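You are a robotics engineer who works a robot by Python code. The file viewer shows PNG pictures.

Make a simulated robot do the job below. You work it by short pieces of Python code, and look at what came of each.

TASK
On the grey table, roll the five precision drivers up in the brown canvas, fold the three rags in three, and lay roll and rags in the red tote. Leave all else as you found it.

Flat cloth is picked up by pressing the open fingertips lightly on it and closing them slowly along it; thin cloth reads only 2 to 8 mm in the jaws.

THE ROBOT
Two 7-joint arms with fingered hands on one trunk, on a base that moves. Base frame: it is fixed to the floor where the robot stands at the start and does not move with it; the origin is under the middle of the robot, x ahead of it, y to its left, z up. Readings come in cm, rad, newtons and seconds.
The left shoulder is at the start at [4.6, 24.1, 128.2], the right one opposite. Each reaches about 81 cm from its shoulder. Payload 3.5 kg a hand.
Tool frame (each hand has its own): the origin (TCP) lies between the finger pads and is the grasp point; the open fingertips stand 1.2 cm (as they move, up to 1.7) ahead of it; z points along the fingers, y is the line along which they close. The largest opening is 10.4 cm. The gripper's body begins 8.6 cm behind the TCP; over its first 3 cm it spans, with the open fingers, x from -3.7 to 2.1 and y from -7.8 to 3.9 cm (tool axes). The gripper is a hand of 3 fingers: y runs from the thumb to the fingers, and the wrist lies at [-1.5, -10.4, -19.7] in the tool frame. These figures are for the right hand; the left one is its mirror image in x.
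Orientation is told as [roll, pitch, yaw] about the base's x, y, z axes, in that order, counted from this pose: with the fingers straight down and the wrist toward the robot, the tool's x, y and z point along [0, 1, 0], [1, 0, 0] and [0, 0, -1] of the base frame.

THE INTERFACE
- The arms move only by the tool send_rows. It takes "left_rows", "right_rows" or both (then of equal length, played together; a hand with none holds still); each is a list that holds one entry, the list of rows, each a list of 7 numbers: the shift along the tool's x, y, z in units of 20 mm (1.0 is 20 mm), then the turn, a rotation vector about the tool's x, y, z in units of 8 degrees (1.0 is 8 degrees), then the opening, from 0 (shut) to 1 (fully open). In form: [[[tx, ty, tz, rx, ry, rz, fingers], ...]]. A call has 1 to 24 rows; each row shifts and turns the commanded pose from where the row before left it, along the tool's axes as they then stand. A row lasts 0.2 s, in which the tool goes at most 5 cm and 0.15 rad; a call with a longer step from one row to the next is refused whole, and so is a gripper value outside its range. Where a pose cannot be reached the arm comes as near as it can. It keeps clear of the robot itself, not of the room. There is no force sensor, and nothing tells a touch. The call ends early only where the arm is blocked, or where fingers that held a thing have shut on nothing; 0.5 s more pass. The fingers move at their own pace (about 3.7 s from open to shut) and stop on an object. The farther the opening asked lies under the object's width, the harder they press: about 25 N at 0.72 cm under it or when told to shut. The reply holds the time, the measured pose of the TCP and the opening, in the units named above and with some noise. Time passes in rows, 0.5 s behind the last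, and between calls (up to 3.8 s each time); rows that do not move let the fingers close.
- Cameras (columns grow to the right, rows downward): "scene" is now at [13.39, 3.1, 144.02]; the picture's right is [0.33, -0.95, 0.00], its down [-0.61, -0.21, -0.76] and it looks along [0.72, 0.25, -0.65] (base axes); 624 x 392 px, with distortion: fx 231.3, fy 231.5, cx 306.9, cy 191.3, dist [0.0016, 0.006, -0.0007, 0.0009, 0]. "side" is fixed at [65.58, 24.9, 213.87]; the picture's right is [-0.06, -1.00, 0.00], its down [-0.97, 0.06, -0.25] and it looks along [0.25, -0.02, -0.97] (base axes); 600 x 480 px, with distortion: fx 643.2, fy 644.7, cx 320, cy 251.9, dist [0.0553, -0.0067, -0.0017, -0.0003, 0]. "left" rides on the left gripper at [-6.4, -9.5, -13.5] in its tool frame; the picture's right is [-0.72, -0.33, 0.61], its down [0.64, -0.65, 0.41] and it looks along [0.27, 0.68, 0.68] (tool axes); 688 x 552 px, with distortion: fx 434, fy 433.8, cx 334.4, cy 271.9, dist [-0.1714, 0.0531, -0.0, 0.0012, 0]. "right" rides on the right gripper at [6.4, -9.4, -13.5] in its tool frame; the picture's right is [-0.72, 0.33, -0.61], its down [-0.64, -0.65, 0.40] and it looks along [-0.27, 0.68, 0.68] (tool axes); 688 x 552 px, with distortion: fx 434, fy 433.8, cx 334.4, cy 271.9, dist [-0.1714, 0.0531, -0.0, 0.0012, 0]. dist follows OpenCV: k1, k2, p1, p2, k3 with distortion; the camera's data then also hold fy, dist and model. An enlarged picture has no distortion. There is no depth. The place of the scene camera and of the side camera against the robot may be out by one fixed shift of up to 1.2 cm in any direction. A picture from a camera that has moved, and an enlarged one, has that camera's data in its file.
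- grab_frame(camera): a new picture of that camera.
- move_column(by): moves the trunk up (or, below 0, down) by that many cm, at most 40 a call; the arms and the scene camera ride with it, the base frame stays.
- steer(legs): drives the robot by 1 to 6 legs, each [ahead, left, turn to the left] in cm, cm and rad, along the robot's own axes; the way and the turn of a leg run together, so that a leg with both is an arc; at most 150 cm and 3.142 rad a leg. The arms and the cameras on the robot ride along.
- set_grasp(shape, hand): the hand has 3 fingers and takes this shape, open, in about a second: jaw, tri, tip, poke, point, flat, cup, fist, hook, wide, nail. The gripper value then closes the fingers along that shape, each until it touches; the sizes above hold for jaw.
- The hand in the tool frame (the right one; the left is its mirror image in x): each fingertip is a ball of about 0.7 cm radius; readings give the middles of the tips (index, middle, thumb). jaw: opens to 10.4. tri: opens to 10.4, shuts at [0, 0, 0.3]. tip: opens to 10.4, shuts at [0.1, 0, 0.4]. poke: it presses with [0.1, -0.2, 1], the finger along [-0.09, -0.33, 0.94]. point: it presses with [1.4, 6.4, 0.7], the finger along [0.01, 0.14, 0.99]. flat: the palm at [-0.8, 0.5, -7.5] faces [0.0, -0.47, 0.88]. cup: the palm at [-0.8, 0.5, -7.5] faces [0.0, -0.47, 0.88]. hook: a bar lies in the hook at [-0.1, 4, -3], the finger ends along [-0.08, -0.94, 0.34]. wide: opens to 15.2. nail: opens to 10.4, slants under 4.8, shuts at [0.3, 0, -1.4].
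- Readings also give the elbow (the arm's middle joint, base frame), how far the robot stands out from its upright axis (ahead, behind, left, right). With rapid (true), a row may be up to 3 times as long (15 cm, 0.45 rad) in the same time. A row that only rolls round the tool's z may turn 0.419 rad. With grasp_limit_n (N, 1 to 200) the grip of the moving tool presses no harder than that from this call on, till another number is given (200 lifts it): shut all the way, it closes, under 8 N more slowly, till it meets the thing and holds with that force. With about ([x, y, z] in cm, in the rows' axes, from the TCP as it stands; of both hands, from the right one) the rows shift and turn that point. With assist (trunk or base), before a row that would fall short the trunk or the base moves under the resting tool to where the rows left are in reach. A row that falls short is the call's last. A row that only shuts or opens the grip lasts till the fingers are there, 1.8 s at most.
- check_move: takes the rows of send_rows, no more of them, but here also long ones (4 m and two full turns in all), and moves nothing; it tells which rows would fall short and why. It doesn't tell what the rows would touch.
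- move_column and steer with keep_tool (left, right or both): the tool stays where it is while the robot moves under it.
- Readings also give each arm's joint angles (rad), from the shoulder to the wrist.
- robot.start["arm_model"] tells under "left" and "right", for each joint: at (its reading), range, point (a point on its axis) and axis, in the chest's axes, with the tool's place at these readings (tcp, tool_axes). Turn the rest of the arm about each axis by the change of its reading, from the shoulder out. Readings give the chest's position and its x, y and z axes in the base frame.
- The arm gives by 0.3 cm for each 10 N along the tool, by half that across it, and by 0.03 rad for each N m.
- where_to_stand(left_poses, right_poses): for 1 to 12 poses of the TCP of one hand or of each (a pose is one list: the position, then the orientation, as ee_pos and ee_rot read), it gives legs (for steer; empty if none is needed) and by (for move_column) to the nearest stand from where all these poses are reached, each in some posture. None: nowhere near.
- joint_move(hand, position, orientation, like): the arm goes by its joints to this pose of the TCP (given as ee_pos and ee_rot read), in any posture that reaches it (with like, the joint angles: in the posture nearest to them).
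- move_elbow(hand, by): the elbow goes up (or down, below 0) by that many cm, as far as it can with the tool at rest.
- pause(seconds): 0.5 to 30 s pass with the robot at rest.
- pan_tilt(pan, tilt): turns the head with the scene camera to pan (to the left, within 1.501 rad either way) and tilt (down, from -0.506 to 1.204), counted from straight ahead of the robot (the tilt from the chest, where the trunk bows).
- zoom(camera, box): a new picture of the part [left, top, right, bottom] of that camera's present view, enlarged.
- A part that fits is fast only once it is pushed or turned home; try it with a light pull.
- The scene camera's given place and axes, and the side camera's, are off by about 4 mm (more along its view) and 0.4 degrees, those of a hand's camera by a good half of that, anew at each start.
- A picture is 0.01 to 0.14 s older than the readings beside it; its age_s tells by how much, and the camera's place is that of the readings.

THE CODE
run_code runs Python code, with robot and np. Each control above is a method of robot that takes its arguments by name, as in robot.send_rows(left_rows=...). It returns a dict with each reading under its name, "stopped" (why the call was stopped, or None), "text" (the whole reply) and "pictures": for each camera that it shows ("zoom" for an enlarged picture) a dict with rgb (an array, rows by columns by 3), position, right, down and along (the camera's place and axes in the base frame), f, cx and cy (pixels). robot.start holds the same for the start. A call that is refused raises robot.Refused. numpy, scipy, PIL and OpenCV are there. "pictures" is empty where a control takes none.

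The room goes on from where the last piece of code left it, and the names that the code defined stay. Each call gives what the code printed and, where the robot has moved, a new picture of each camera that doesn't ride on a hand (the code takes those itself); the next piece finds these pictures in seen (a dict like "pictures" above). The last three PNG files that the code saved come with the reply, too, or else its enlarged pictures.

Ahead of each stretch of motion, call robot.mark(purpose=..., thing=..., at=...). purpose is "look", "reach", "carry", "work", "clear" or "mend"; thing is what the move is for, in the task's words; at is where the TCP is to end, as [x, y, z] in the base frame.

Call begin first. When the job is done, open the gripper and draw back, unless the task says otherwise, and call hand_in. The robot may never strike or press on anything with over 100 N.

Request:
begin()

```text
The code runs in /workdir/runs/start0.
clock: 0.0
left_ee_pos: [48.04, 33.43, 93.75]
left_ee_rot: [0.0, 0.002, 0.0]
left_grip_width: 10.36
left_shape: jaw
left_fingertips: [[-0.63, 5.79, 0.31], [1.08, 5.82, 0.46], [-0.03, -5.91, 0.23]]
left_joint angles: [0.26, 0.653, -0.129, 1.934, 0.52, -1.344, 0.325]
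left_elbow: [11.9, 42.1, 105.0]
right_ee_pos: [57.98, -7.52, 96.6]
right_ee_rot: [0.0, 0.0, 0.0]
right_grip_width: 10.36
right_shape: jaw
right_fingertips: [[0.61, 5.82, 0.29], [-1.12, 5.88, 0.37], [0.02, -5.84, 0.23]]
right_joint angles: [1.257, 0.365, -1.396, 1.464, -2.519, 1.269, -1.977]
right_elbow: [31.8, -32.2, 117.6]
trunk travel left (down, up): [-37.8, 37.6]
robot x, y, heading: [-0.16, -0.11, -0.002]
stands out: [66.0, 24.0, 49.0, 39.0]
chest position: [2.65, -0.0, 128.38]
chest axes: [[0.9973, 0.0, -0.0736], [0.0, 1.0, 0.0], [0.0736, 0.0, 0.9973]]
head pan, tilt: [0.333, 0.702]
at 0 s; pictures: scene, side
```

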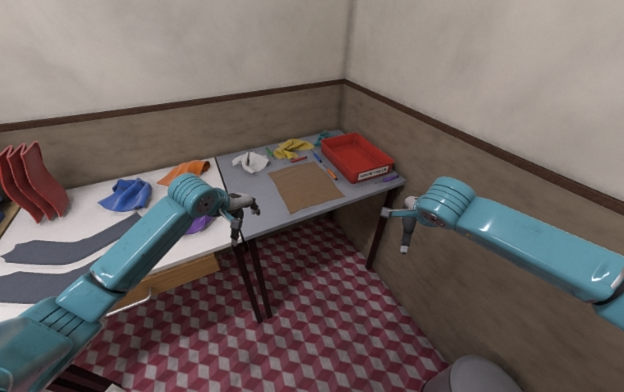

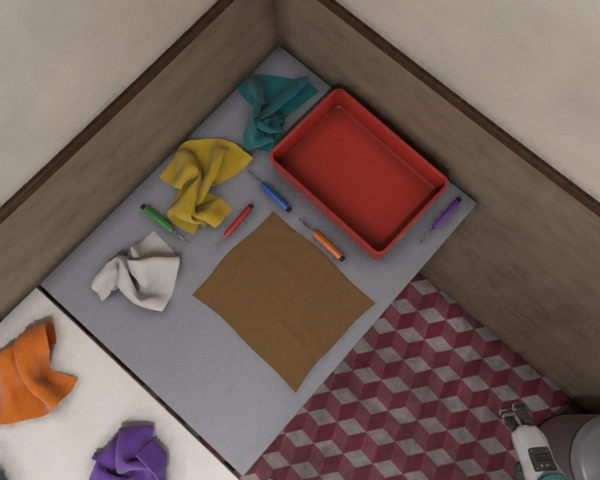

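```python
import json
from PIL import Image
def show(d, depth=0):
    for k,v in d.items():
        if k=='pictures':
            for c,p in v.items():
                print(c,{a:(b if a!='rgb' else b.shape) for a,b in p.items()})
        elif k!='text': print(k, v)
show(robot.start)
r=robot.zoom(camera='side',box=[70,120,270,320]); Image.fromarray(r['pictures']['zoom']['rgb']).save('z1.png')
show(r)
r=robot.zoom(camera='side',box=[220,40,490,290]); Image.fromarray(r['pictures']['zoom']['rgb']).save('z2.png')
r=robot.zoom(camera='scene',box=[205,110,415,250]); Image.fromarray(r['pictures']['zoom']['rgb']).save('z3.png')
```

```text
stopped None
clock 0.0
left_ee_pos [48.04, 33.43, 93.75]
left_ee_rot [0.0, 0.002, 0.0]
left_grip_width 10.36
left_shape jaw
left_fingertips [[-0.63, 5.79, 0.31], [1.08, 5.82, 0.46], [-0.03, -5.91, 0.23]]
left_joint angles [0.26, 0.653, -0.129, 1.934, 0.52, -1.344, 0.325]
left_elbow [11.9, 42.1, 105.0]
right_ee_pos [57.98, -7.52, 96.6]
right_ee_rot [0.0, 0.0, 0.0]
right_grip_width 10.36
right_shape jaw
right_fingertips [[0.61, 5.82, 0.29], [-1.12, 5.88, 0.37], [0.02, -5.84, 0.23]]
right_joint angles [1.257, 0.365, -1.396, 1.464, -2.519, 1.269, -1.977]
right_elbow [31.8, -32.2, 117.6]
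trunk travel left (down, up) [-37.8, 37.6]
robot x, y, heading [-0.16, -0.11, -0.002]
stands out [66.0, 24.0, 49.0, 39.0]
chest position [2.65, -0.0, 128.38]
chest axes [[0.9973, 0.0, -0.0736], [0.0, 1.0, 0.0], [0.0736, 0.0, 0.9973]]
head pan, tilt [0.333, 0.702]
scene {'position': array([ 13.39,   3.1 , 144.02]), 'right': array([ 0.3268, -0.9451,  0.    ]), 'down': array([-0.6105, -0.2111, -0.7633]), 'along': array([ 0.7214,  0.2494, -0.646 ]), 'f': 231.3, 'cx': 306.9, 'cy': 191.3, 'fy': 231.5, 'dist': array([ 0.0016,  0.006 , -0.0007,  0.0009,  0.    ]), 'model': 'radial', 'age_s': 0.049, 'rgb': (392, 624, 3)}
right {'position': array([ 48.55,  -1.09, 110.13]), 'right': array([ 0.3285, -0.7191,  0.6124]), 'down': array([-0.6526, -0.6415, -0.4032]), 'along': array([ 0.6828, -0.2671, -0.68  ]), 'f': 434.0, 'cx': 334.4, 'cy': 271.9, 'fy': 433.8, 'dist': array([-0.1714,  0.0531, -0.    ,  0.0012,  0.    ]), 'model': 'radial', 'age_s': 0.026, 'rgb': (552, 688, 3)}
left {'position': array([ 38.55,  26.86, 107.27]), 'right': array([-0.3272, -0.7196, -0.6124]), 'down': array([-0.6539,  0.6404, -0.4029]), 'along': array([ 0.6822,  0.2687, -0.6801]), 'f': 434.0, 'cx': 334.4, 'cy': 271.9, 'fy': 433.8, 'dist': array([-0.1714,  0.0531, -0.    ,  0.0012,  0.    ]), 'model': 'radial', 'age_s': 0.026, 'rgb': (552, 688, 3)}
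side {'position': array([ 65.58,  24.9 , 213.87]), 'right': array([-0.0629, -0.998 ,  0.    ]), 'down': array([-0.9674,  0.061 , -0.2457]), 'along': array([ 0.2452, -0.0155, -0.9693]), 'f': 643.2, 'cx': 320.0, 'cy': 251.9, 'fy': 644.7, 'dist': array([ 0.0553, -0.0067, -0.0017, -0.0003,  0.    ]), 'model': 'radial', 'age_s': 0.042, 'rgb': (480, 600, 3)}
arm_model {'left': {'at': [0.2597, 0.65363, -0.1295, 1.93295, 0.52011, -1.3446, 0.32515], 'range': [[-1.15192, 2.96706], [-0.40143, 2.56563], [-2.56563, 2.56563], [0.03491, 2.51327], [-2.86234, 2.86234], [-2.00713, 2.00713], [-3.00197, 3.00197]], 'point': [[2.0, 17.35, 0.0], [2.0, 24.05, 0.0], [3.85, 29.55, -6.94], [10.96, 42.1, -22.63], [20.01, 40.85, -20.59], [35.97, 34.96, -12.28], [39.59, 34.95, -16.42]], 'axis': [[0.0, -1.0, 0.0], [0.9664, 0.0, 0.2569], [-0.2039, -0.6081, 0.7673], [0.0301, -0.7873, -0.6159], [-0.8428, 0.3113, -0.4391], [-0.2409, -0.9477, -0.2094], [-0.6581, 0.0009, 0.7529]], 'slides': [False, False, False, False, False, False, False], 'tcp': [47.81, 33.43, -31.19], 'tool_axes': [[0.0004, 1.0, -0.0008], [0.9974, -0.0003, 0.0724], [0.0724, -0.0009, -0.9974]]}, 'right': {'at': [1.25611, 0.36477, -1.39696, 1.4652, -2.51816, 1.26903, -1.97746], 'range': [[-1.15192, 2.96706], [-0.40143, 2.56563], [-2.56563, 2.56563], [0.03491, 2.51327], [-2.86234, 2.86234], [-2.00713, 2.00713], [-3.00197, 3.00197]], 'point': [[2.0, -17.35, 0.0], [2.0, -24.05, 0.0], [10.04, -27.28, -2.62], [29.91, -32.17, -8.56], [36.6, -25.65, -9.18], [45.67, -9.04, -8.71], [49.29, -9.03, -12.85]], 'axis': [[0.0, -1.0, 0.0], [-0.3095, 0.0, -0.9509], [0.8884, -0.3567, -0.2891], [0.2461, -0.1616, 0.9557], [0.4791, 0.8774, 0.0249], [-0.6917, 0.3949, -0.6046], [0.6583, 0.0006, -0.7527]], 'slides': [False, False, False, False, False, False, False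], 'tcp': [57.52, -7.52, -27.62], 'tool_axes': [[-0.0009, 1.0, 0.0001], [0.9973, 0.0009, 0.0728], [0.0728, 0.0001, -0.9973]]}}
stopped None
2.40 times; it has an f, cx and cy of its own 
zoom {'position': array([ 65.58,  24.9 , 213.87]), 'right': array([-0.0629, -0.998 ,  0.    ]), 'down': array([-0.9674,  0.061 , -0.2457]), 'along': array([ 0.2452, -0.0155, -0.9693]), 'f': 1546.8, 'cx': 657.8, 'cy': 315.2, 'age_s': 0.042, 'rgb': (479, 600, 3)}
at 0 s; pictures: z1.png, z2.png, z3.png
```

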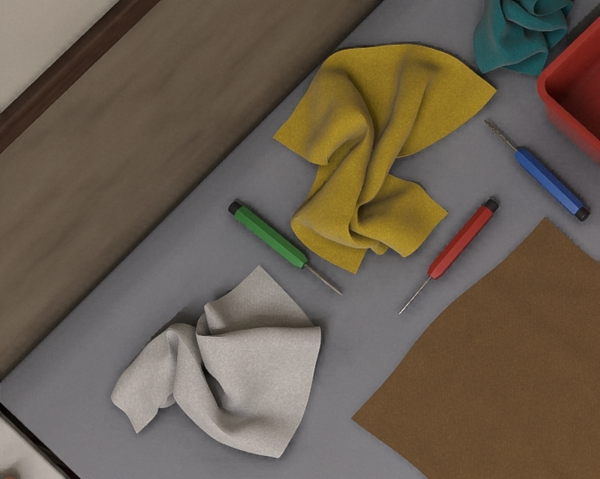

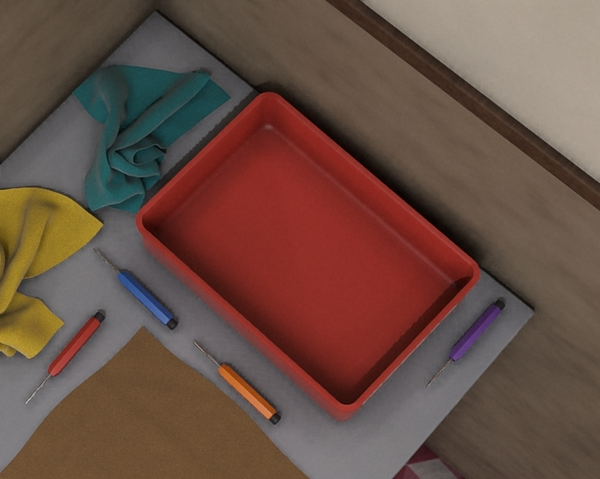

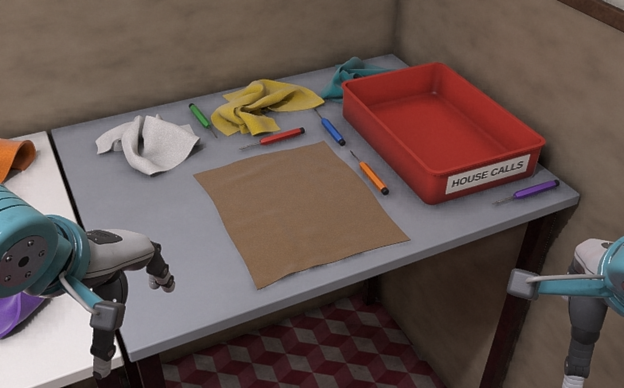

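```python
import cv2
from scipy.spatial.transform import Rotation as Rot
np.set_printoptions(precision=2,suppress=True,linewidth=160)
def Kof(p): return np.array([[p['f'],0,p['cx']],[0,p.get('fy',p['f']),p['cy']],[0,0,1.]])
def Dof(p): return np.array(p['dist'],float) if p.get('dist') is not None else np.zeros(5)
def ray(p,uv):
    n=cv2.undistortPointsIter(np.array([[uv]],float),Kof(p),Dof(p),None,None,(3,50,1e-9))[0,0]
    d=n[0]*np.array(p['right'])+n[1]*np.array(p['down'])+np.array(p['along'])
    return np.array(p['position'],float),d/np.linalg.norm(d)
def onz(p,uv,z):
    o,d=ray(p,uv); return o+d*(z-o[2])/d[2]
def proj(p,X):
    X=np.atleast_2d(np.array(X,float))-np.array(p['position'])
    C=np.stack([X@np.array(p['right']),X@np.array(p['down']),X@np.array(p['along'])],1)
    return cv2.projectPoints(C,np.zeros(3),np.zeros(3),Kof(p),Dof(p))[0][:,0]
def tri(obs):
    A=np.zeros((3,3));b=np.zeros(3);R=[ray(p,uv) for p,uv in obs]
    for o,d in R:
        M=np.eye(3)-np.outer(d,d);A+=M;b+=M@o
    X=np.linalg.solve(A,b)
    return X,[round(float(np.linalg.norm(np.cross(X-o,d))),2) for o,d in R]
def Z(cam,box,name=None):
    p=robot.zoom(camera=cam,box=[int(b) for b in box])['pictures']['zoom']
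    if name: Image.fromarray(p['rgb']).save(name)
    return p
z1=Z('side',[70,120,270,320]);z2=Z('side',[220,40,490,290]);z3=Z('scene',[205,110,415,250])
S=robot.start['pictures']['side']
for n,a,b in [('canvas BL',(z1,(352,418)),(z3,(192,174))),('canvas BR',(z1,(547,217)),(z3,(325,141))),
 ('canvas FR',(S,(375,302)),(z3,(410,240))),('canvas FL',(S,(296,391)),(z3,(257,289))),
 ('table BR',(z2,(156,11)),(z3,(393,54))),('table FR',(z2,(535,310)),(z3,(580,196))),('table FL',(S,(243,476)),(z3,(129,352))),('table BL',(S,(40,286)),(z3,(51,129))),
 ('tote FL',(z2,(347,410)),(z3,(435,175))),('tote FR',(z2,(479,270)),(z3,(545,141))),('tote BR',(z2,(266,93)),(z3,(439,63))),('tote BL',(z2,(137,221)),(z3,(343,84)))]:
    print(n,*tri([a,b]))
```

```text
canvas BL [91.84 50.31 79.7 ] [0.13, 0.13]
canvas BR [109.45  32.2   79.45] [0.04, 0.04]
canvas FR [88.06 11.76 78.93] [0.02, 0.02]
canvas FL [70.67 29.64 79.19] [0.17, 0.17]
table BR [149.69  28.8   79.09] [0.15, 0.15]
table FR [108.92 -12.67  78.36] [0.07, 0.07]
table FL [55.09 40.85 79.19] [0.08, 0.08]
table BL [95.78 81.78 79.99] [0.06, 0.06]
tote FL [96.8  10.54 85.46] [0.19, 0.19]
tote FR [111.41  -5.05  86.08] [0.12, 0.12]
tote BR [134.2   16.57  85.99] [0.22, 0.22]
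tote BL [119.5   32.01  86.05] [0.07, 0.07]
at 0 s; pictures: 005_zoom.png, 006_zoom.png, 007_zoom.png
```

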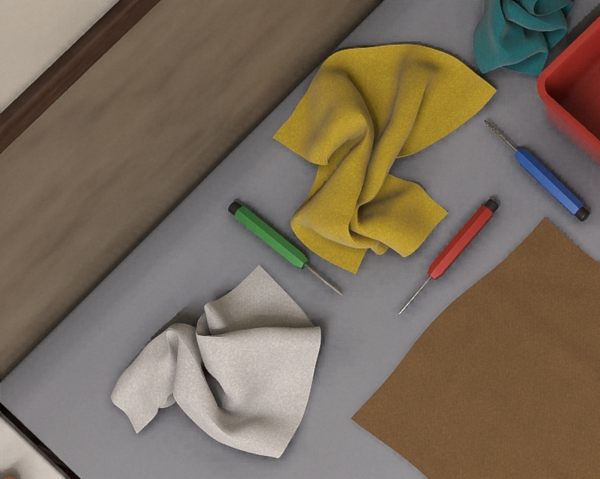

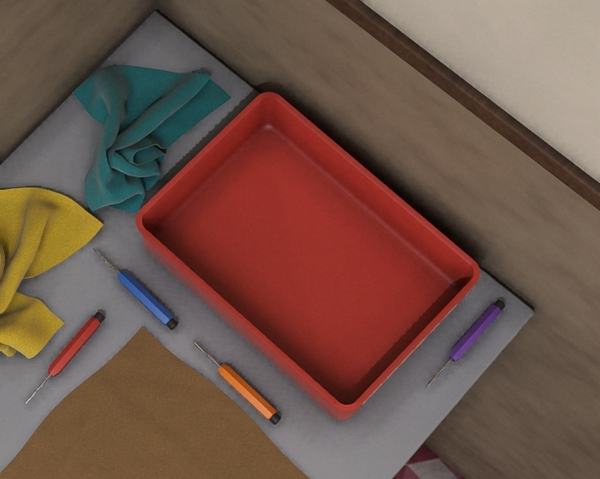

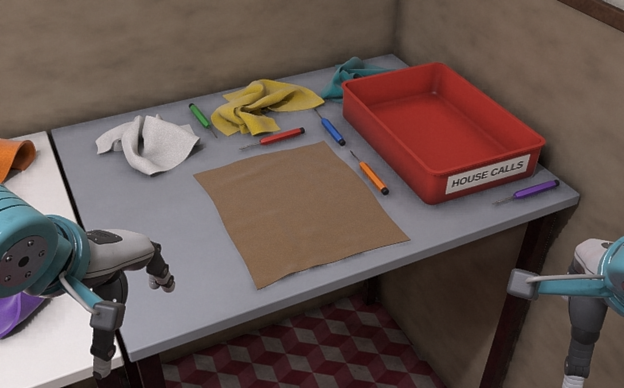

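```python
zw=Z('side',[80,222,195,317],'a.png');zy=Z('side',[150,130,280,240],'b.png');zt=Z('side',[222,62,335,160],'c.png')
```

```text
at 0 s; pictures: a.png, b.png, c.png
```

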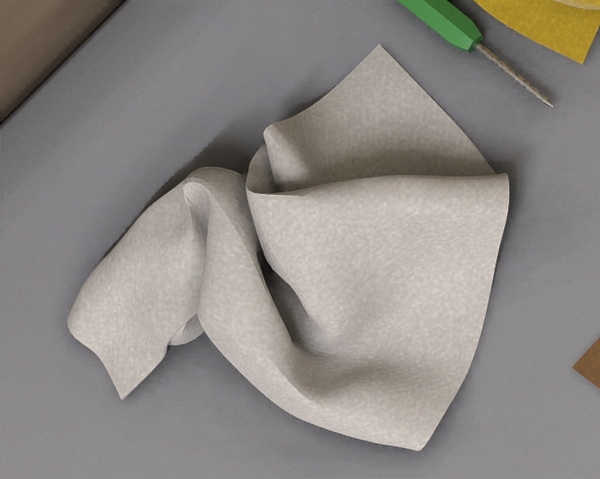

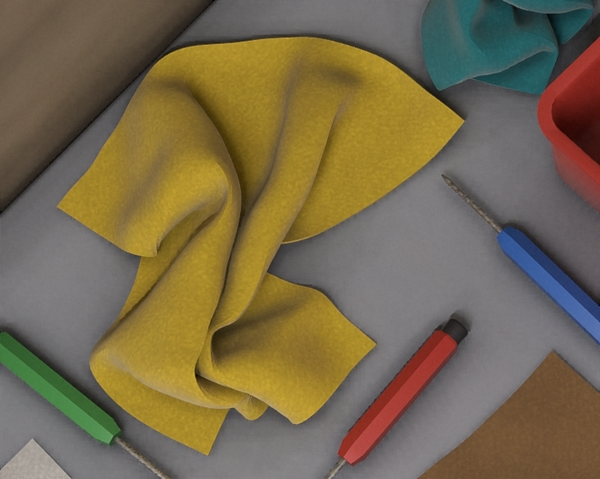

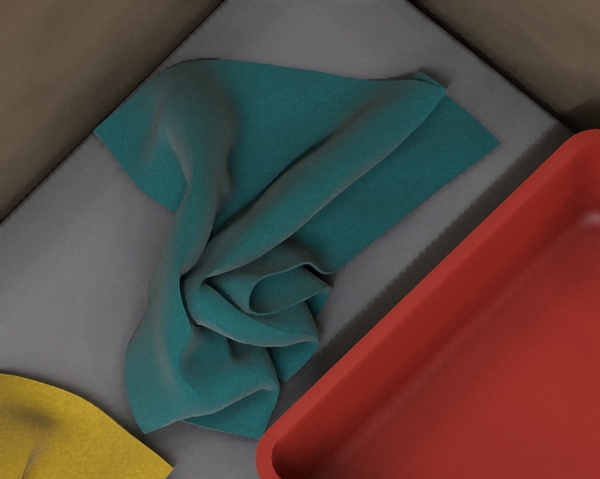

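```python
for c in ['left','right']:
    p=robot.grab_frame(camera=c)['pictures'][c]; Image.fromarray(p['rgb']).save(c+'.png')
    globals()['p0'+c]=p
zf=Z('scene',[180,180,560,392],'c.png')
SC=robot.start['pictures']['scene']
def T(X):
    X=np.array(X,float); c=np.sqrt(.5)
    return np.stack([c*(X[...,0]+X[...,1]),c*(X[...,1]-X[...,0]),X[...,2]],-1)
for n,uv in [('leg FR foot',(369,269)),('leg FL foot',(268,318)),('white leg',(260,321)),('wall foot',(400,312)),('wall foot2',(440,352))]:
    print(n,onz(SC,uv,0),T(onz(SC,uv,0)))
for z in (30,40,50,60):
  print(z,[T(tri([(SC,(470,357)),(S,(590,415))])[0])], T(onz(SC,(470,358),z)),T(onz(S,(590,415),z)),T(onz(S,(552,440),z)),T(onz(SC,(425,385),z)))
```

```text
leg FR foot [109.84  -8.86   0.  ] [ 71.4  -83.93   0.  ]
leg FL foot [58.35 42.77  0.  ] [ 71.5  -11.02   0.  ]
white leg [55.36 46.42  0.  ] [71.97 -6.32  0.  ]
wall foot [ 87.18 -30.01   0.  ] [ 40.43 -82.87   0.  ]
wall foot2 [ 73.07 -50.51   0.  ] [ 15.95 -87.39   0.  ]
30 [array([  9.19, -77.66,  33.32])] [  8.36 -80.    30.  ] [  8.78 -78.11  30.  ] [ 12.58 -65.91  30.  ] [ 10.04 -56.61  30.  ]
40 [array([  9.19, -77.66,  33.32])] [  8.65 -73.62  40.  ] [ 11.78 -75.42  40.  ] [ 15.38 -63.89  40.  ] [ 10.18 -52.28  40.  ]
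50 [array([  9.19, -77.66,  33.32])] [  8.94 -67.24  50.  ] [ 14.78 -72.74  50.  ] [ 18.17 -61.87  50.  ] [ 10.32 -47.96  50.  ]
60 [array([  9.19, -77.66,  33.32])] [  9.23 -60.87  60.  ] [ 17.78 -70.06  60.  ] [ 20.97 -59.85  60.  ] [ 10.47 -43.63  60.  ]
at 0 s; pictures: left.png, right.png, c.png
```

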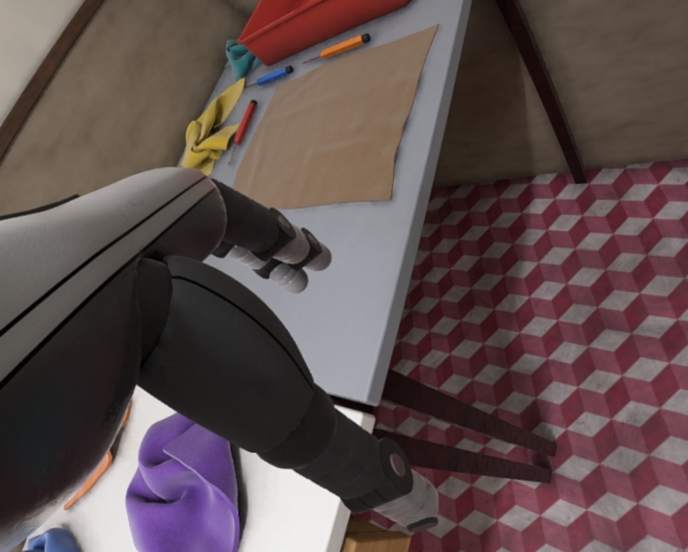

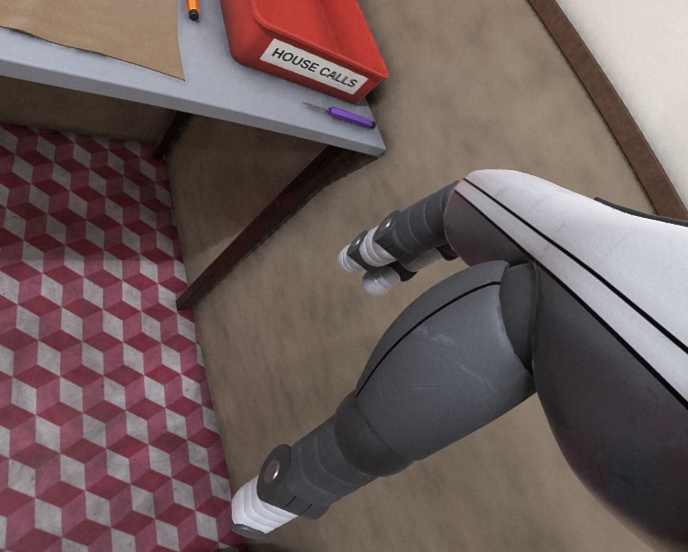

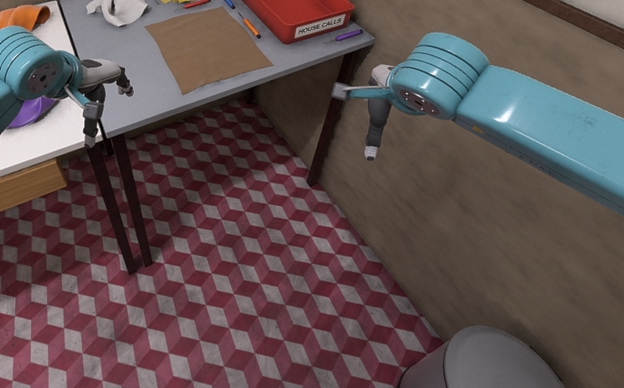

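```python
C45=np.sqrt(.5)
RT=np.array([[C45,-C45,0],[C45,C45,0],[0,0,1]])  # table axes in base
def B(X): return np.array(X,float)@RT.T
def T(X): return np.array(X,float)@RT
for n,a,b in [('green cap',(z1,(232,205)),(z3,(191,105))),('green tip',(z1,(342,295)),(z3,(217,139))),
 ('red cap',(z1,(495,201)),(z3,(304,130))),('red tip',(z1,(399,314)),(z3,(240,149))),
 ('blue cap',(z2,(176,326)),(z3,(343,143))),('blue tip',(z2,(95,249)),(z3,(314,108))),
 ('or cap',(z2,(278,420)),(z3,(387,192))),('or tip',(z2,(194,341)),(z3,(350,151))),
 ('pur cap',(z2,(503,301)),(z3,(559,183))),('pur tip',(z2,(427,386)),(z3,(494,205)))]:
    X,e=tri([a,b]); print(n,T(X),e,T(onz(a[0],a[1],79.8)))
zp=Z('side',[385,170,485,260],'a.png')
zp2=Z('scene',[345,155,415,200],'b.png')
zh=Z('scene',[370,170,480,265],'c.png')
```

```text
green cap [122.21 -36.33  80.21] [0.04, 0.04] [122.38 -36.39  79.8 ]
green tip [108.96 -36.89  79.78] [0.04, 0.04] [108.94 -36.93  79.8 ]
red cap [104.64 -52.52  79.88] [0.02, 0.02] [104.67 -52.51  79.8 ]
red tip [103.76 -39.17  80.02] [0.16, 0.16] [103.88 -39.04  79.8 ]
blue cap [ 97.31 -56.88  80.03] [0.02, 0.02] [ 97.36 -56.95  79.8 ]
blue tip [110.4  -57.55  80.31] [0.02, 0.02] [110.57 -57.69  79.8 ]
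or cap [ 81.49 -56.38  79.86] [0.09, 0.09] [ 81.54 -56.31  79.8 ]
or tip [ 94.66 -56.91  79.89] [0.05, 0.05] [ 94.65 -56.97  79.8 ]
pur cap [ 71.38 -84.01  79.48] [0.14, 0.14] [ 71.46 -83.76  79.8 ]
pur tip [ 71.56 -70.54  79.3 ] [0.12, 0.12] [ 71.61 -70.28  79.8 ]
at 0 s; pictures: a.png, b.png, c.png
```

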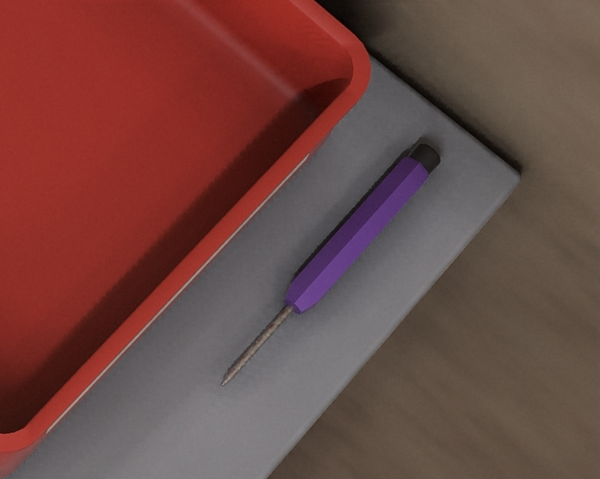

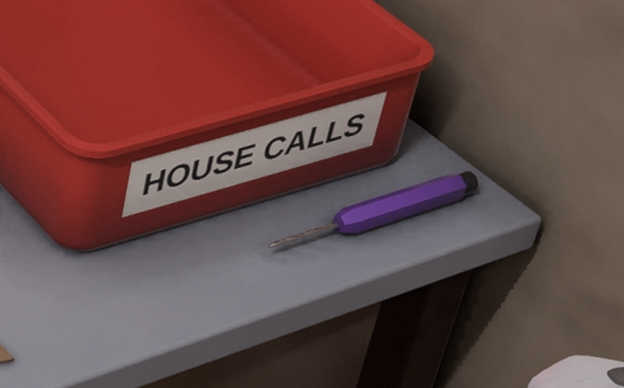

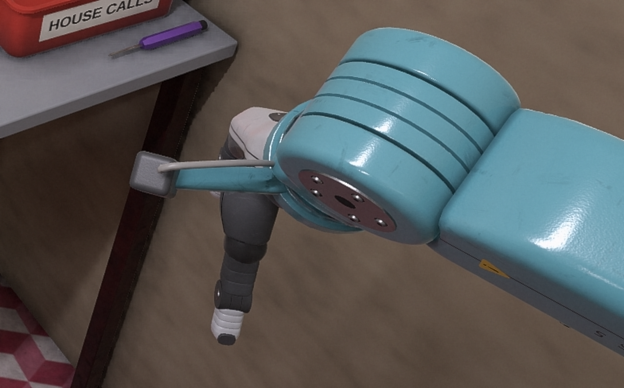

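```python
zl=Z('left',[200,0,470,216],'a.png'); zr=Z('right',[150,0,410,200],'b.png')
```

```text
at 0 s; pictures: a.png, b.png
```

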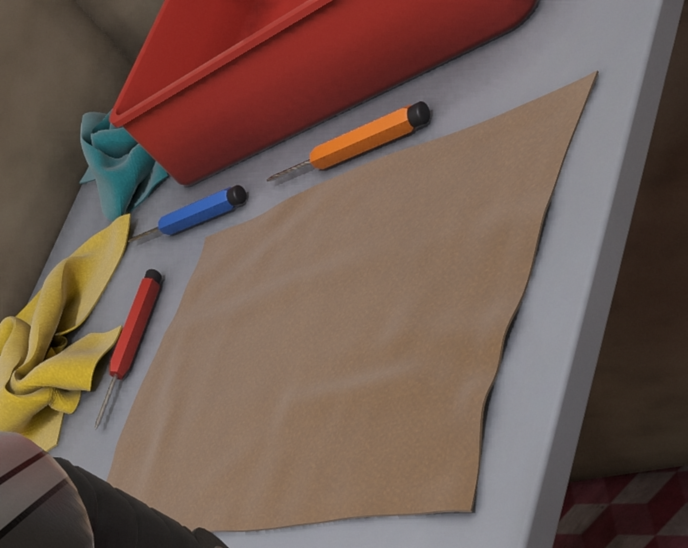

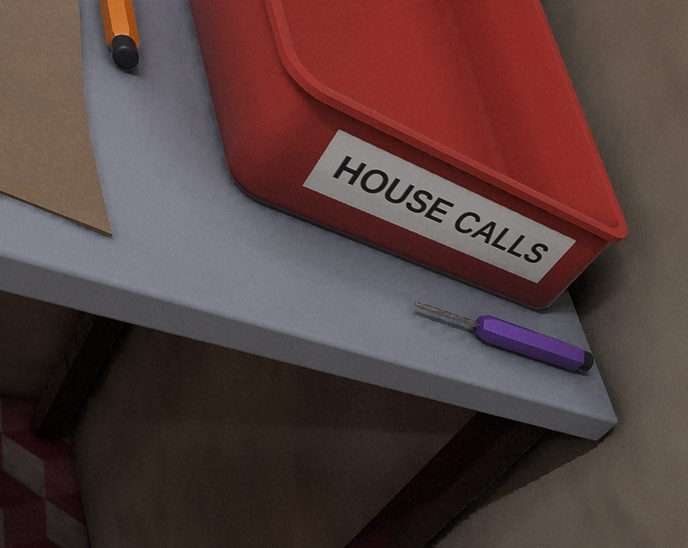

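```python
print(T(tri([(zl,(597,71)),(zr,(111,234))])[0]),tri([(zl,(597,71)),(zr,(111,234))])[1], 'fixed',T(tri([(S,(375,302)),(z3,(410,240))])[0]))
print(T(tri([(zl,(423,114)),(zr,(126,57))])[0]),tri([(zl,(423,114)),(zr,(126,57))])[1])
for n,o in [('cFL',[(zl,(472,511)),(S,(296,391))]),('cBR',[(zl,(206,237)),(z1,(547,217))]),('ptip',[(zr,(416,304)),(z2,(427,386))]),('otip',[(zl,(268,180)),(z2,(194,341))]),('tFR',[(zr,(618,420)),(z2,(535,310))]),('rtip',[(zl,(97,427)),(z1,(399,314))])]:
    X,e=tri(o);print(n,T(X),e)
AM=robot.start['arm_model']
def fk(h,q,full=False):
    m=AM[h];R=np.eye(3);t=np.zeros(3);pts=[]
    for i in range(7):
        p=np.array(m['point'][i]);ax=np.array(m['axis'][i]);ax=ax/np.linalg.norm(ax)
        pts.append(R@p+t)
        Ri=Rot.from_rotvec(ax*(q[i]-m['at'][i])).as_matrix()
        t=R@(p-Ri@p)+t;R=R@Ri
    P=R@np.array(m['tcp'])+t;A=R@np.array(m['tool_axes']).T
    return (P,A,np.array(pts)) if full else (P,A)
for h in ['left','right']:
    P,A,pts=fk(h,AM[h]['at'],True)
    print(h,(pts-P)@A, np.array(AM[h]['axis'])@A)
    P,A,pts=fk(h,np.zeros(7),True);print(P,A,pts)
R0=np.array([[0,1,0],[1,0,0],[0,0,-1.]]).T
def rpy2R(r): return Rot.from_euler('xyz',r).as_matrix()@R0
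def R2rpy(R): return Rot.from_matrix(R@R0.T).as_euler('xyz')
def pose(a,l,z,yaw=0,pitch=0,roll=0): return list(map(float,B([a,l,z])))+[float(np.radians(roll)),float(np.radians(pitch)),float(np.radians(45+yaw))]
print(robot.where_to_stand(right_poses=[pose(71.5,-79,80),pose(86,-56.5,80,90),pose(102,-57,80,90),pose(104,-48,80),pose(78,-42,80)],left_poses=[pose(118,-36.5,80,-90),pose(78,-42,80)])['text'])
```

```text
[ 69.88 -52.95  78.63] [0.04, 0.04] fixed [ 70.59 -53.95  78.93]
[ 81.24 -55.48  78.94] [0.0, 0.0]
cFL [ 71.05 -29.07  77.44] [0.14, 0.14]
cBR [100.7  -54.66  78.1 ] [0.24, 0.24]
ptip [ 71.86 -70.44  78.4 ] [0.31, 0.31]
otip [ 95.09 -57.12  78.46] [0.19, 0.19]
tFR [ 68.3  -86.01  77.7 ] [0.25, 0.25]
rtip [104.36 -39.05  78.41] [0.12, 0.12]
left [[-16.12 -43.43 -34.41]
 [ -9.42 -43.43 -34.42]
 [ -3.92 -42.09 -27.37]
 [  8.65 -36.14 -11.21]
 [  7.4  -26.96 -12.59]
 [  1.51 -10.44 -19.72]
 [  1.5   -7.13 -15.33]] [[-1.    0.    0.  ]
 [ 0.    0.98 -0.19]
 [-0.61 -0.15 -0.78]
 [-0.79 -0.01  0.62]
 [ 0.31 -0.87  0.38]
 [-0.95 -0.26  0.19]
 [ 0.   -0.6  -0.8 ]]
[ -1.52  22.54 -80.04] [[ 0.   0.8 -0.6]
 [ 1.  -0.   0. ]
 [ 0.  -0.6 -0.8]] [[  2.    17.35   0.  ]
 [  2.    24.05   0.  ]
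 [  2.01  24.05  -9.05]
 [  4.87  24.05 -30.17]
 [  2.01  24.05 -39.08]
 [  2.01  24.05 -58.01]
 [  2.01  24.05 -63.51]]
right [[ -9.78 -53.37 -31.59]
 [-16.48 -53.37 -31.59]
 [-19.71 -45.55 -28.39]
 [-24.62 -26.17 -21.02]
 [-18.11 -19.54 -19.92]
 [ -1.51 -10.44 -19.72]
 [ -1.5   -7.13 -15.33]] [[-1.   -0.   -0.  ]
 [ 0.   -0.38  0.93]
 [-0.36  0.86  0.35]
 [-0.16  0.31 -0.94]
 [ 0.88  0.48  0.01]
 [ 0.4  -0.73  0.55]
 [-0.    0.6   0.8 ]]
[ -1.53 -22.55 -80.04] [[ 0.   0.8 -0.6]
 [ 1.   0.   0. ]
 [ 0.  -0.6 -0.8]] [[  2.   -17.35   0.  ]
 [  2.   -24.05   0.  ]
 [  2.   -24.05  -9.05]
 [  4.87 -24.05 -30.17]
 [  2.   -24.05 -39.08]
 [  2.   -24.05 -58.01]
 [  1.99 -24.05 -63.51]]
legs: None
by: None
at 0 s; pictures: scene, side
```

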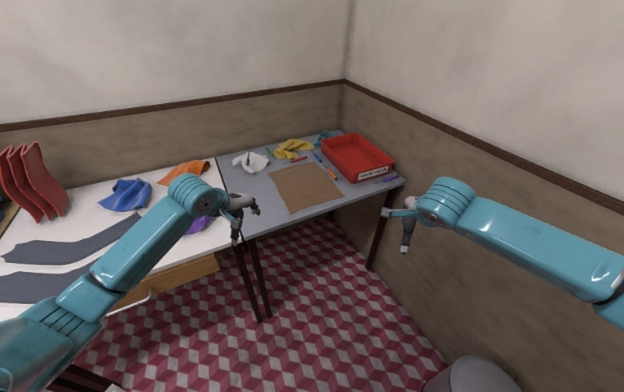

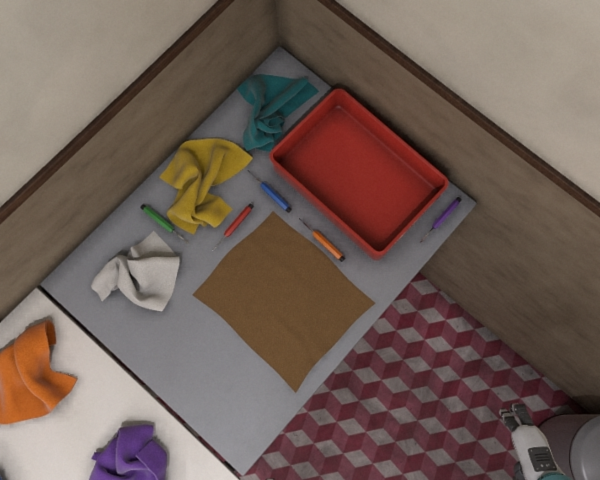

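```python
def wts(name,**k):
    r=robot.where_to_stand(**k)
    legs=r.get('legs'); 
    x,y,h=-0.16,-0.11,-0.002
    print(name,legs,r.get('by'))
    if legs:
        for a,l,t in legs:
            n=100
            for i in range(n):
                hh=h+t*(i+.5)/n
                x+=(a*np.cos(hh)-l*np.sin(hh))/n;y+=(a*np.sin(hh)+l*np.cos(hh))/n
            h+=t
        print('   ->',T([x,y,0]),np.degrees(h)-45)
wts('purple',right_poses=[pose(71.5,-79,79),pose(78,-42,79)])
wts('orange/blue',right_poses=[pose(86,-56,79,90),pose(102,-56,79,90),pose(78,-42,79)])
wts('green',left_poses=[pose(118,-36,79,-90),pose(78,-42,79)])
wts('green60',left_poses=[pose(118,-36,79,-60),pose(78,-42,79)])
wts('green r',right_poses=[pose(118,-36,79,90),pose(78,-42,79)])
wts('teal',right_poses=[pose(118,-68,80,0)])
wts('both far',right_poses=[pose(118,-55,80,0)],left_poses=[pose(118,-30,80,0)])
wts('both far',right_poses=[pose(110,-55,80,0),pose(72,-55,80,0)],left_poses=[pose(110,-30,80,0),pose(72,-30,80,0)])
```

```text
purple [[45.0, 7.5, 0.0]] -20.0
   -> [ 36.88 -26.56   0.  ] -45.11459155902617
orange/blue [[60.0, -7.5, 0.0], [0.0, 0.0, 1.047]] -30.0
   -> [ 36.84 -47.77   0.  ] 14.874089591171021
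green [[45.0, 15.0, 0.0]] -30.0
   -> [ 42.19 -21.26   0.  ] -45.11459155902617
green60 [[45.0, 15.0, 0.0]] -30.0
   -> [ 42.19 -21.26   0.  ] -45.11459155902617
green r None None
teal [[60.0, 7.5, 0.0], [0.0, 0.0, 1.047]] -20.0
   -> [ 47.46 -37.18   0.  ] 14.874089591171021
both far [[67.5, 15.0, 0.0], [0.0, 0.0, 0.524]] -10.0
   -> [ 58.07 -37.2    0.  ] -15.091603094171028
both far None None
at 0 s; pictures: scene, side
```

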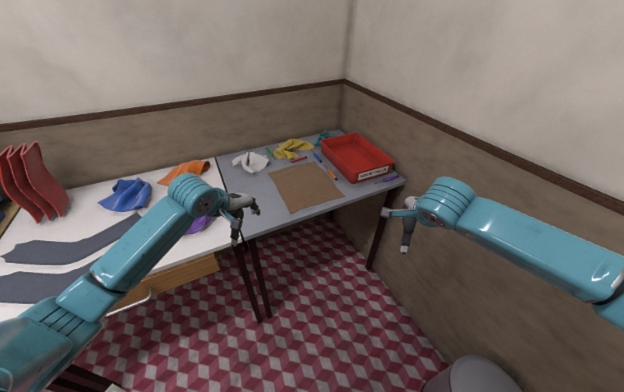

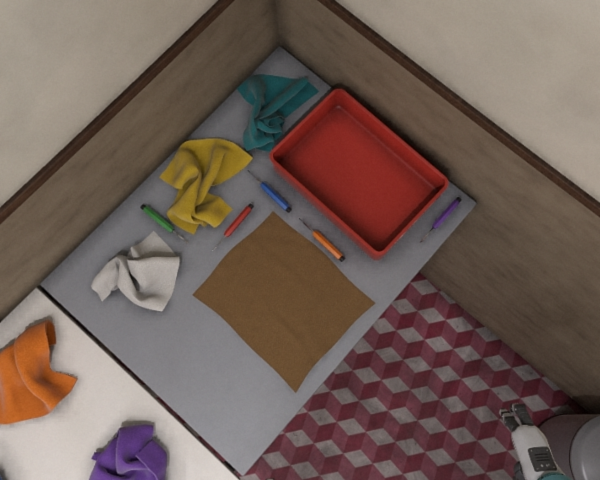

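```python
robot.mark(purpose='look',thing='grey table',at=[58,-7.5,96.6])
r=robot.pan_tilt(pan=0.0,tilt=1.0)
print(r['text'])
# wall rail: horizontal lines seen in both fixed views
def plane(p,u,v):
    o,d1=ray(p,u);_,d2=ray(p,v);n=np.cross(d1,d2);n/=np.linalg.norm(n);return T(n),n@o
def line2(P1,P2,fix,val):
    A=np.array([P1[0],P2[0],np.eye(3)[fix]]);return np.linalg.solve(A,[P1[1],P2[1],val])
pr1=plane(SC,(352,85),(620,207));pr2=plane(S,(330,3),(597,213))
print('right rail',line2(pr1,pr2,0,110),line2(pr1,pr2,0,70))
pb1=plane(SC,(340,82),(5,127));pb2=plane(S,(222,3),(3,209))
print('back rail',line2(pb1,pb2,1,-70),line2(pb1,pb2,1,-20))
```

```text
clock: 1.2
left_ee_pos: [48.04, 33.43, 93.75]
left_ee_rot: [-0.002, 0.002, 0.0]
left_grip_width: 10.36
left_shape: jaw
left_fingertips: [[-0.63, 5.79, 0.31], [1.08, 5.82, 0.46], [-0.03, -5.91, 0.23]]
left_joint angles: [0.26, 0.653, -0.129, 1.934, 0.52, -1.344, 0.325]
left_elbow: [11.9, 42.1, 105.0]
right_ee_pos: [57.98, -7.52, 96.6]
right_ee_rot: [0.0, 0.0, 0.002]
right_grip_width: 10.36
right_shape: jaw
right_fingertips: [[0.61, 5.82, 0.29], [-1.12, 5.88, 0.37], [0.02, -5.84, 0.23]]
right_joint angles: [1.257, 0.365, -1.396, 1.464, -2.519, 1.269, -1.977]
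right_elbow: [31.8, -32.2, 117.6]
trunk travel left (down, up): [-37.8, 37.6]
robot x, y, heading: [-0.16, -0.11, -0.002]
stands out: [66.0, 24.0, 49.0, 39.0]
chest position: [2.65, -0.0, 128.38]
chest axes: [[0.9973, 0.0, -0.0736], [0.0, 1.0, 0.0], [0.0736, 0.0, 0.9973]]
head pan, tilt: [0.0, 1.0]
right rail [110.   -86.24 107.35] [ 70.   -85.68 107.62]
back rail [127.38 -70.   107.19] [127.51 -20.   107.43]
at 1 s; pictures: scene, side
```

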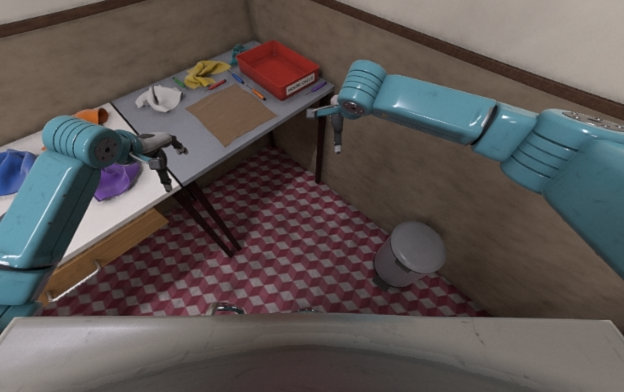

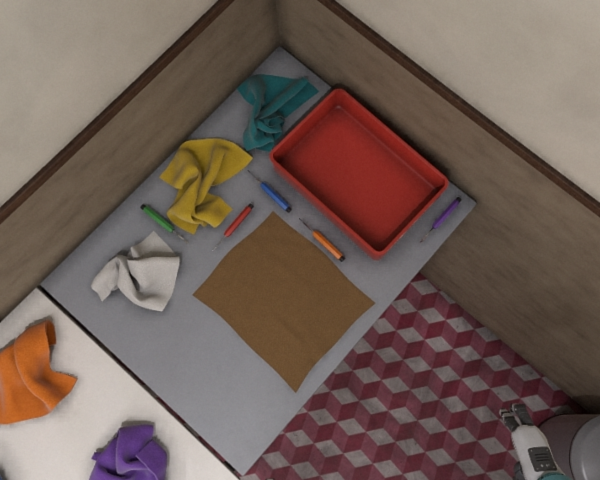

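```python
SC2=seen['scene']
print({k:v for k,v in SC2.items() if k!='rgb'})
za=Z('scene',[190,270,350,340],'a.png'); zb=Z('scene',[0,170,260,330],'b.png')
for n,a,b in [('handle r',(SC,(150,289)),(SC2,(97,263))),('bin top',(SC,(480,385)),(SC2,(418,247)))]:
    print(n,[T(onz(b[0],b[1],z)) for z in (30,65,70)])
print('bin foot',T(onz(SC2,(378,265),0)),T(onz(SC2,(400,288),0)),T(onz(SC2,(382,287),0)))
print('bin lid',[T(onz(SC2,uv,33)) for uv in [(391,245),(415,222),(445,250),(420,272),(398,262)]])
print([onz(SC2,(228,306),z) for z in (0,30,80,110)],[onz(SC2,(308,308),z) for z in (0,30,80,110)])
```

```text
{'position': array([ 12.1 ,   0.  , 141.45]), 'right': array([-0., -1.,  0.]), 'down': array([-0.84,  0.  , -0.54]), 'along': array([ 0.54, -0.  , -0.84]), 'f': 231.3, 'cx': 306.9, 'cy': 191.3, 'fy': 231.5, 'dist': array([ 0.  ,  0.01, -0.  ,  0.  ,  0.  ]), 'model': 'radial', 'age_s': 0.032}
handle r [array([101.19,  40.15,  30.  ]), array([72.1 , 24.85, 65.  ]), array([67.94, 22.67, 70.  ])]
bin top [array([ -2.91, -74.89,  30.  ]), array([  0.69, -54.06,  65.  ]), array([  1.2 , -51.08,  70.  ])]
bin foot [  5.16 -65.79   0.  ] [-11.36 -63.96   0.  ] [ -3.79 -57.13   0.  ]
bin lid [array([  7.14, -64.77,  33.  ]), array([  5.38, -83.78,  33.  ]), array([-12.46, -80.89,  33.  ]), array([ -9.36, -63.33,  33.  ]), array([  0.2 , -60.14,  33.  ])]
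[array([27.88, 43.53,  0.  ]), array([24.53, 34.3 , 30.  ]), array([18.95, 18.91, 80.  ]), array([ 15.61,   9.68, 110.  ])] [array([26.88, -0.58,  0.  ]), array([23.75, -0.46, 30.  ]), array([18.52, -0.25, 80.  ]), array([ 15.39,  -0.13, 110.  ])]
at 1 s; pictures: a.png, b.png
```

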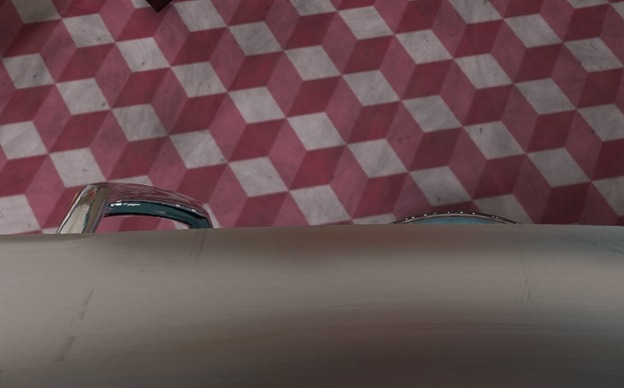

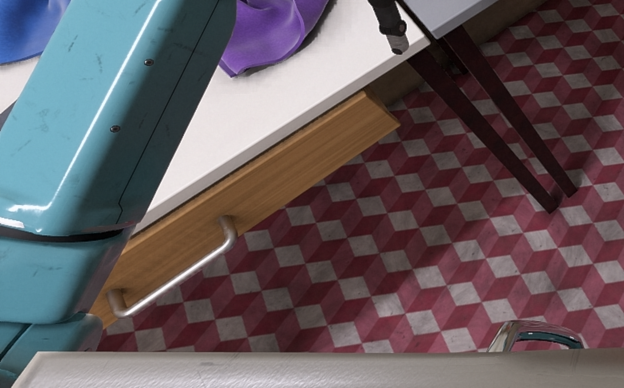

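```python
ST={}
def upd(r):
    for k,v in r.items():
        if k not in('text','pictures'): ST[k]=v
    return r
def brief(hs=('left','right')):
    for h in hs:
        e=np.degrees(R2rpy(RT.T@rpy2R(ST[h+'_ee_rot'])))
        print(h,'T',T(ST[h+'_ee_pos']),'rpy',e.round(1),'w',ST[h+'_grip_width'],'elbow',T(ST[h+'_elbow']).round(0),'q',ST[h+'_joint angles'],'tips',ST[h+'_fingertips'])
    b=ST['robot x, y, heading']
    print('t',ST['clock'],'base',T([b[0],b[1],0])[:2],round(np.degrees(b[2])-45,1),'chest',T(ST['chest position']),'bow',round(np.degrees(np.arcsin(-ST['chest axes'][0][2])),1),'out',ST['stands out'],'stopped',ST.get('stopped'))
upd(robot.start)
robot.mark(purpose='reach',thing='precision drivers',at=[58,-7.5,96.6])
r=upd(robot.move_column(by=-15,keep_tool='both'));print(r['text']);brief()
```

```text
clock: 4.2
left_ee_pos: [47.99, 33.42, 93.82]
left_ee_rot: [0.0, 0.0, 0.0]
left_grip_width: 10.36
left_shape: jaw
left_fingertips: [[-0.63, 5.79, 0.31], [1.08, 5.82, 0.46], [-0.03, -5.91, 0.23]]
left_joint angles: [0.595, 0.778, 0.007, 2.232, 0.78, -1.812, 0.456]
left_elbow: [19.9, 45.2, 94.4]
right_ee_pos: [57.92, -7.52, 96.72]
right_ee_rot: [0.0, 0.0, 0.002]
right_grip_width: 10.36
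right_shape: jaw
right_fingertips: [[0.61, 5.82, 0.29], [-1.12, 5.88, 0.37], [0.02, -5.84, 0.23]]
right_joint angles: [1.574, 0.419, -1.218, 1.752, -2.314, 1.642, -1.976]
right_elbow: [37.2, -33.9, 108.6]
trunk travel left (down, up): [-22.8, 52.6]
robot x, y, heading: [-0.16, -0.11, -0.002]
stands out: [66.0, 24.0, 53.0, 41.0]
chest position: [6.89, -0.0, 113.43]
chest axes: [[0.9814, 0.0, -0.1918], [0.0, 1.0, 0.0], [0.1918, 0.0, 0.9814]]
head pan, tilt: [0.0, 1.0]
left T [ 57.57 -10.3   93.82] rpy [  0.   0. -45.] w 10.36 elbow [46. 18. 94.] q [0.595, 0.778, 0.007, 2.232, 0.78, -1.812, 0.456] tips [[-0.63, 5.79, 0.31], [1.08, 5.82, 0.46], [-0.03, -5.91, 0.23]]
right T [ 35.64 -46.27  96.72] rpy [  0.    0.  -44.9] w 10.36 elbow [  2. -50. 109.] q [1.574, 0.419, -1.218, 1.752, -2.314, 1.642, -1.976] tips [[0.61, 5.82, 0.29], [-1.12, 5.88, 0.37], [0.02, -5.84, 0.23]]
t 4.2 base [-0.19  0.04] -45.1 chest [  4.87  -4.87 113.43] bow 11.1 out [66.0, 24.0, 53.0, 41.0] stopped None
at 4 s; pictures: scene, side
```

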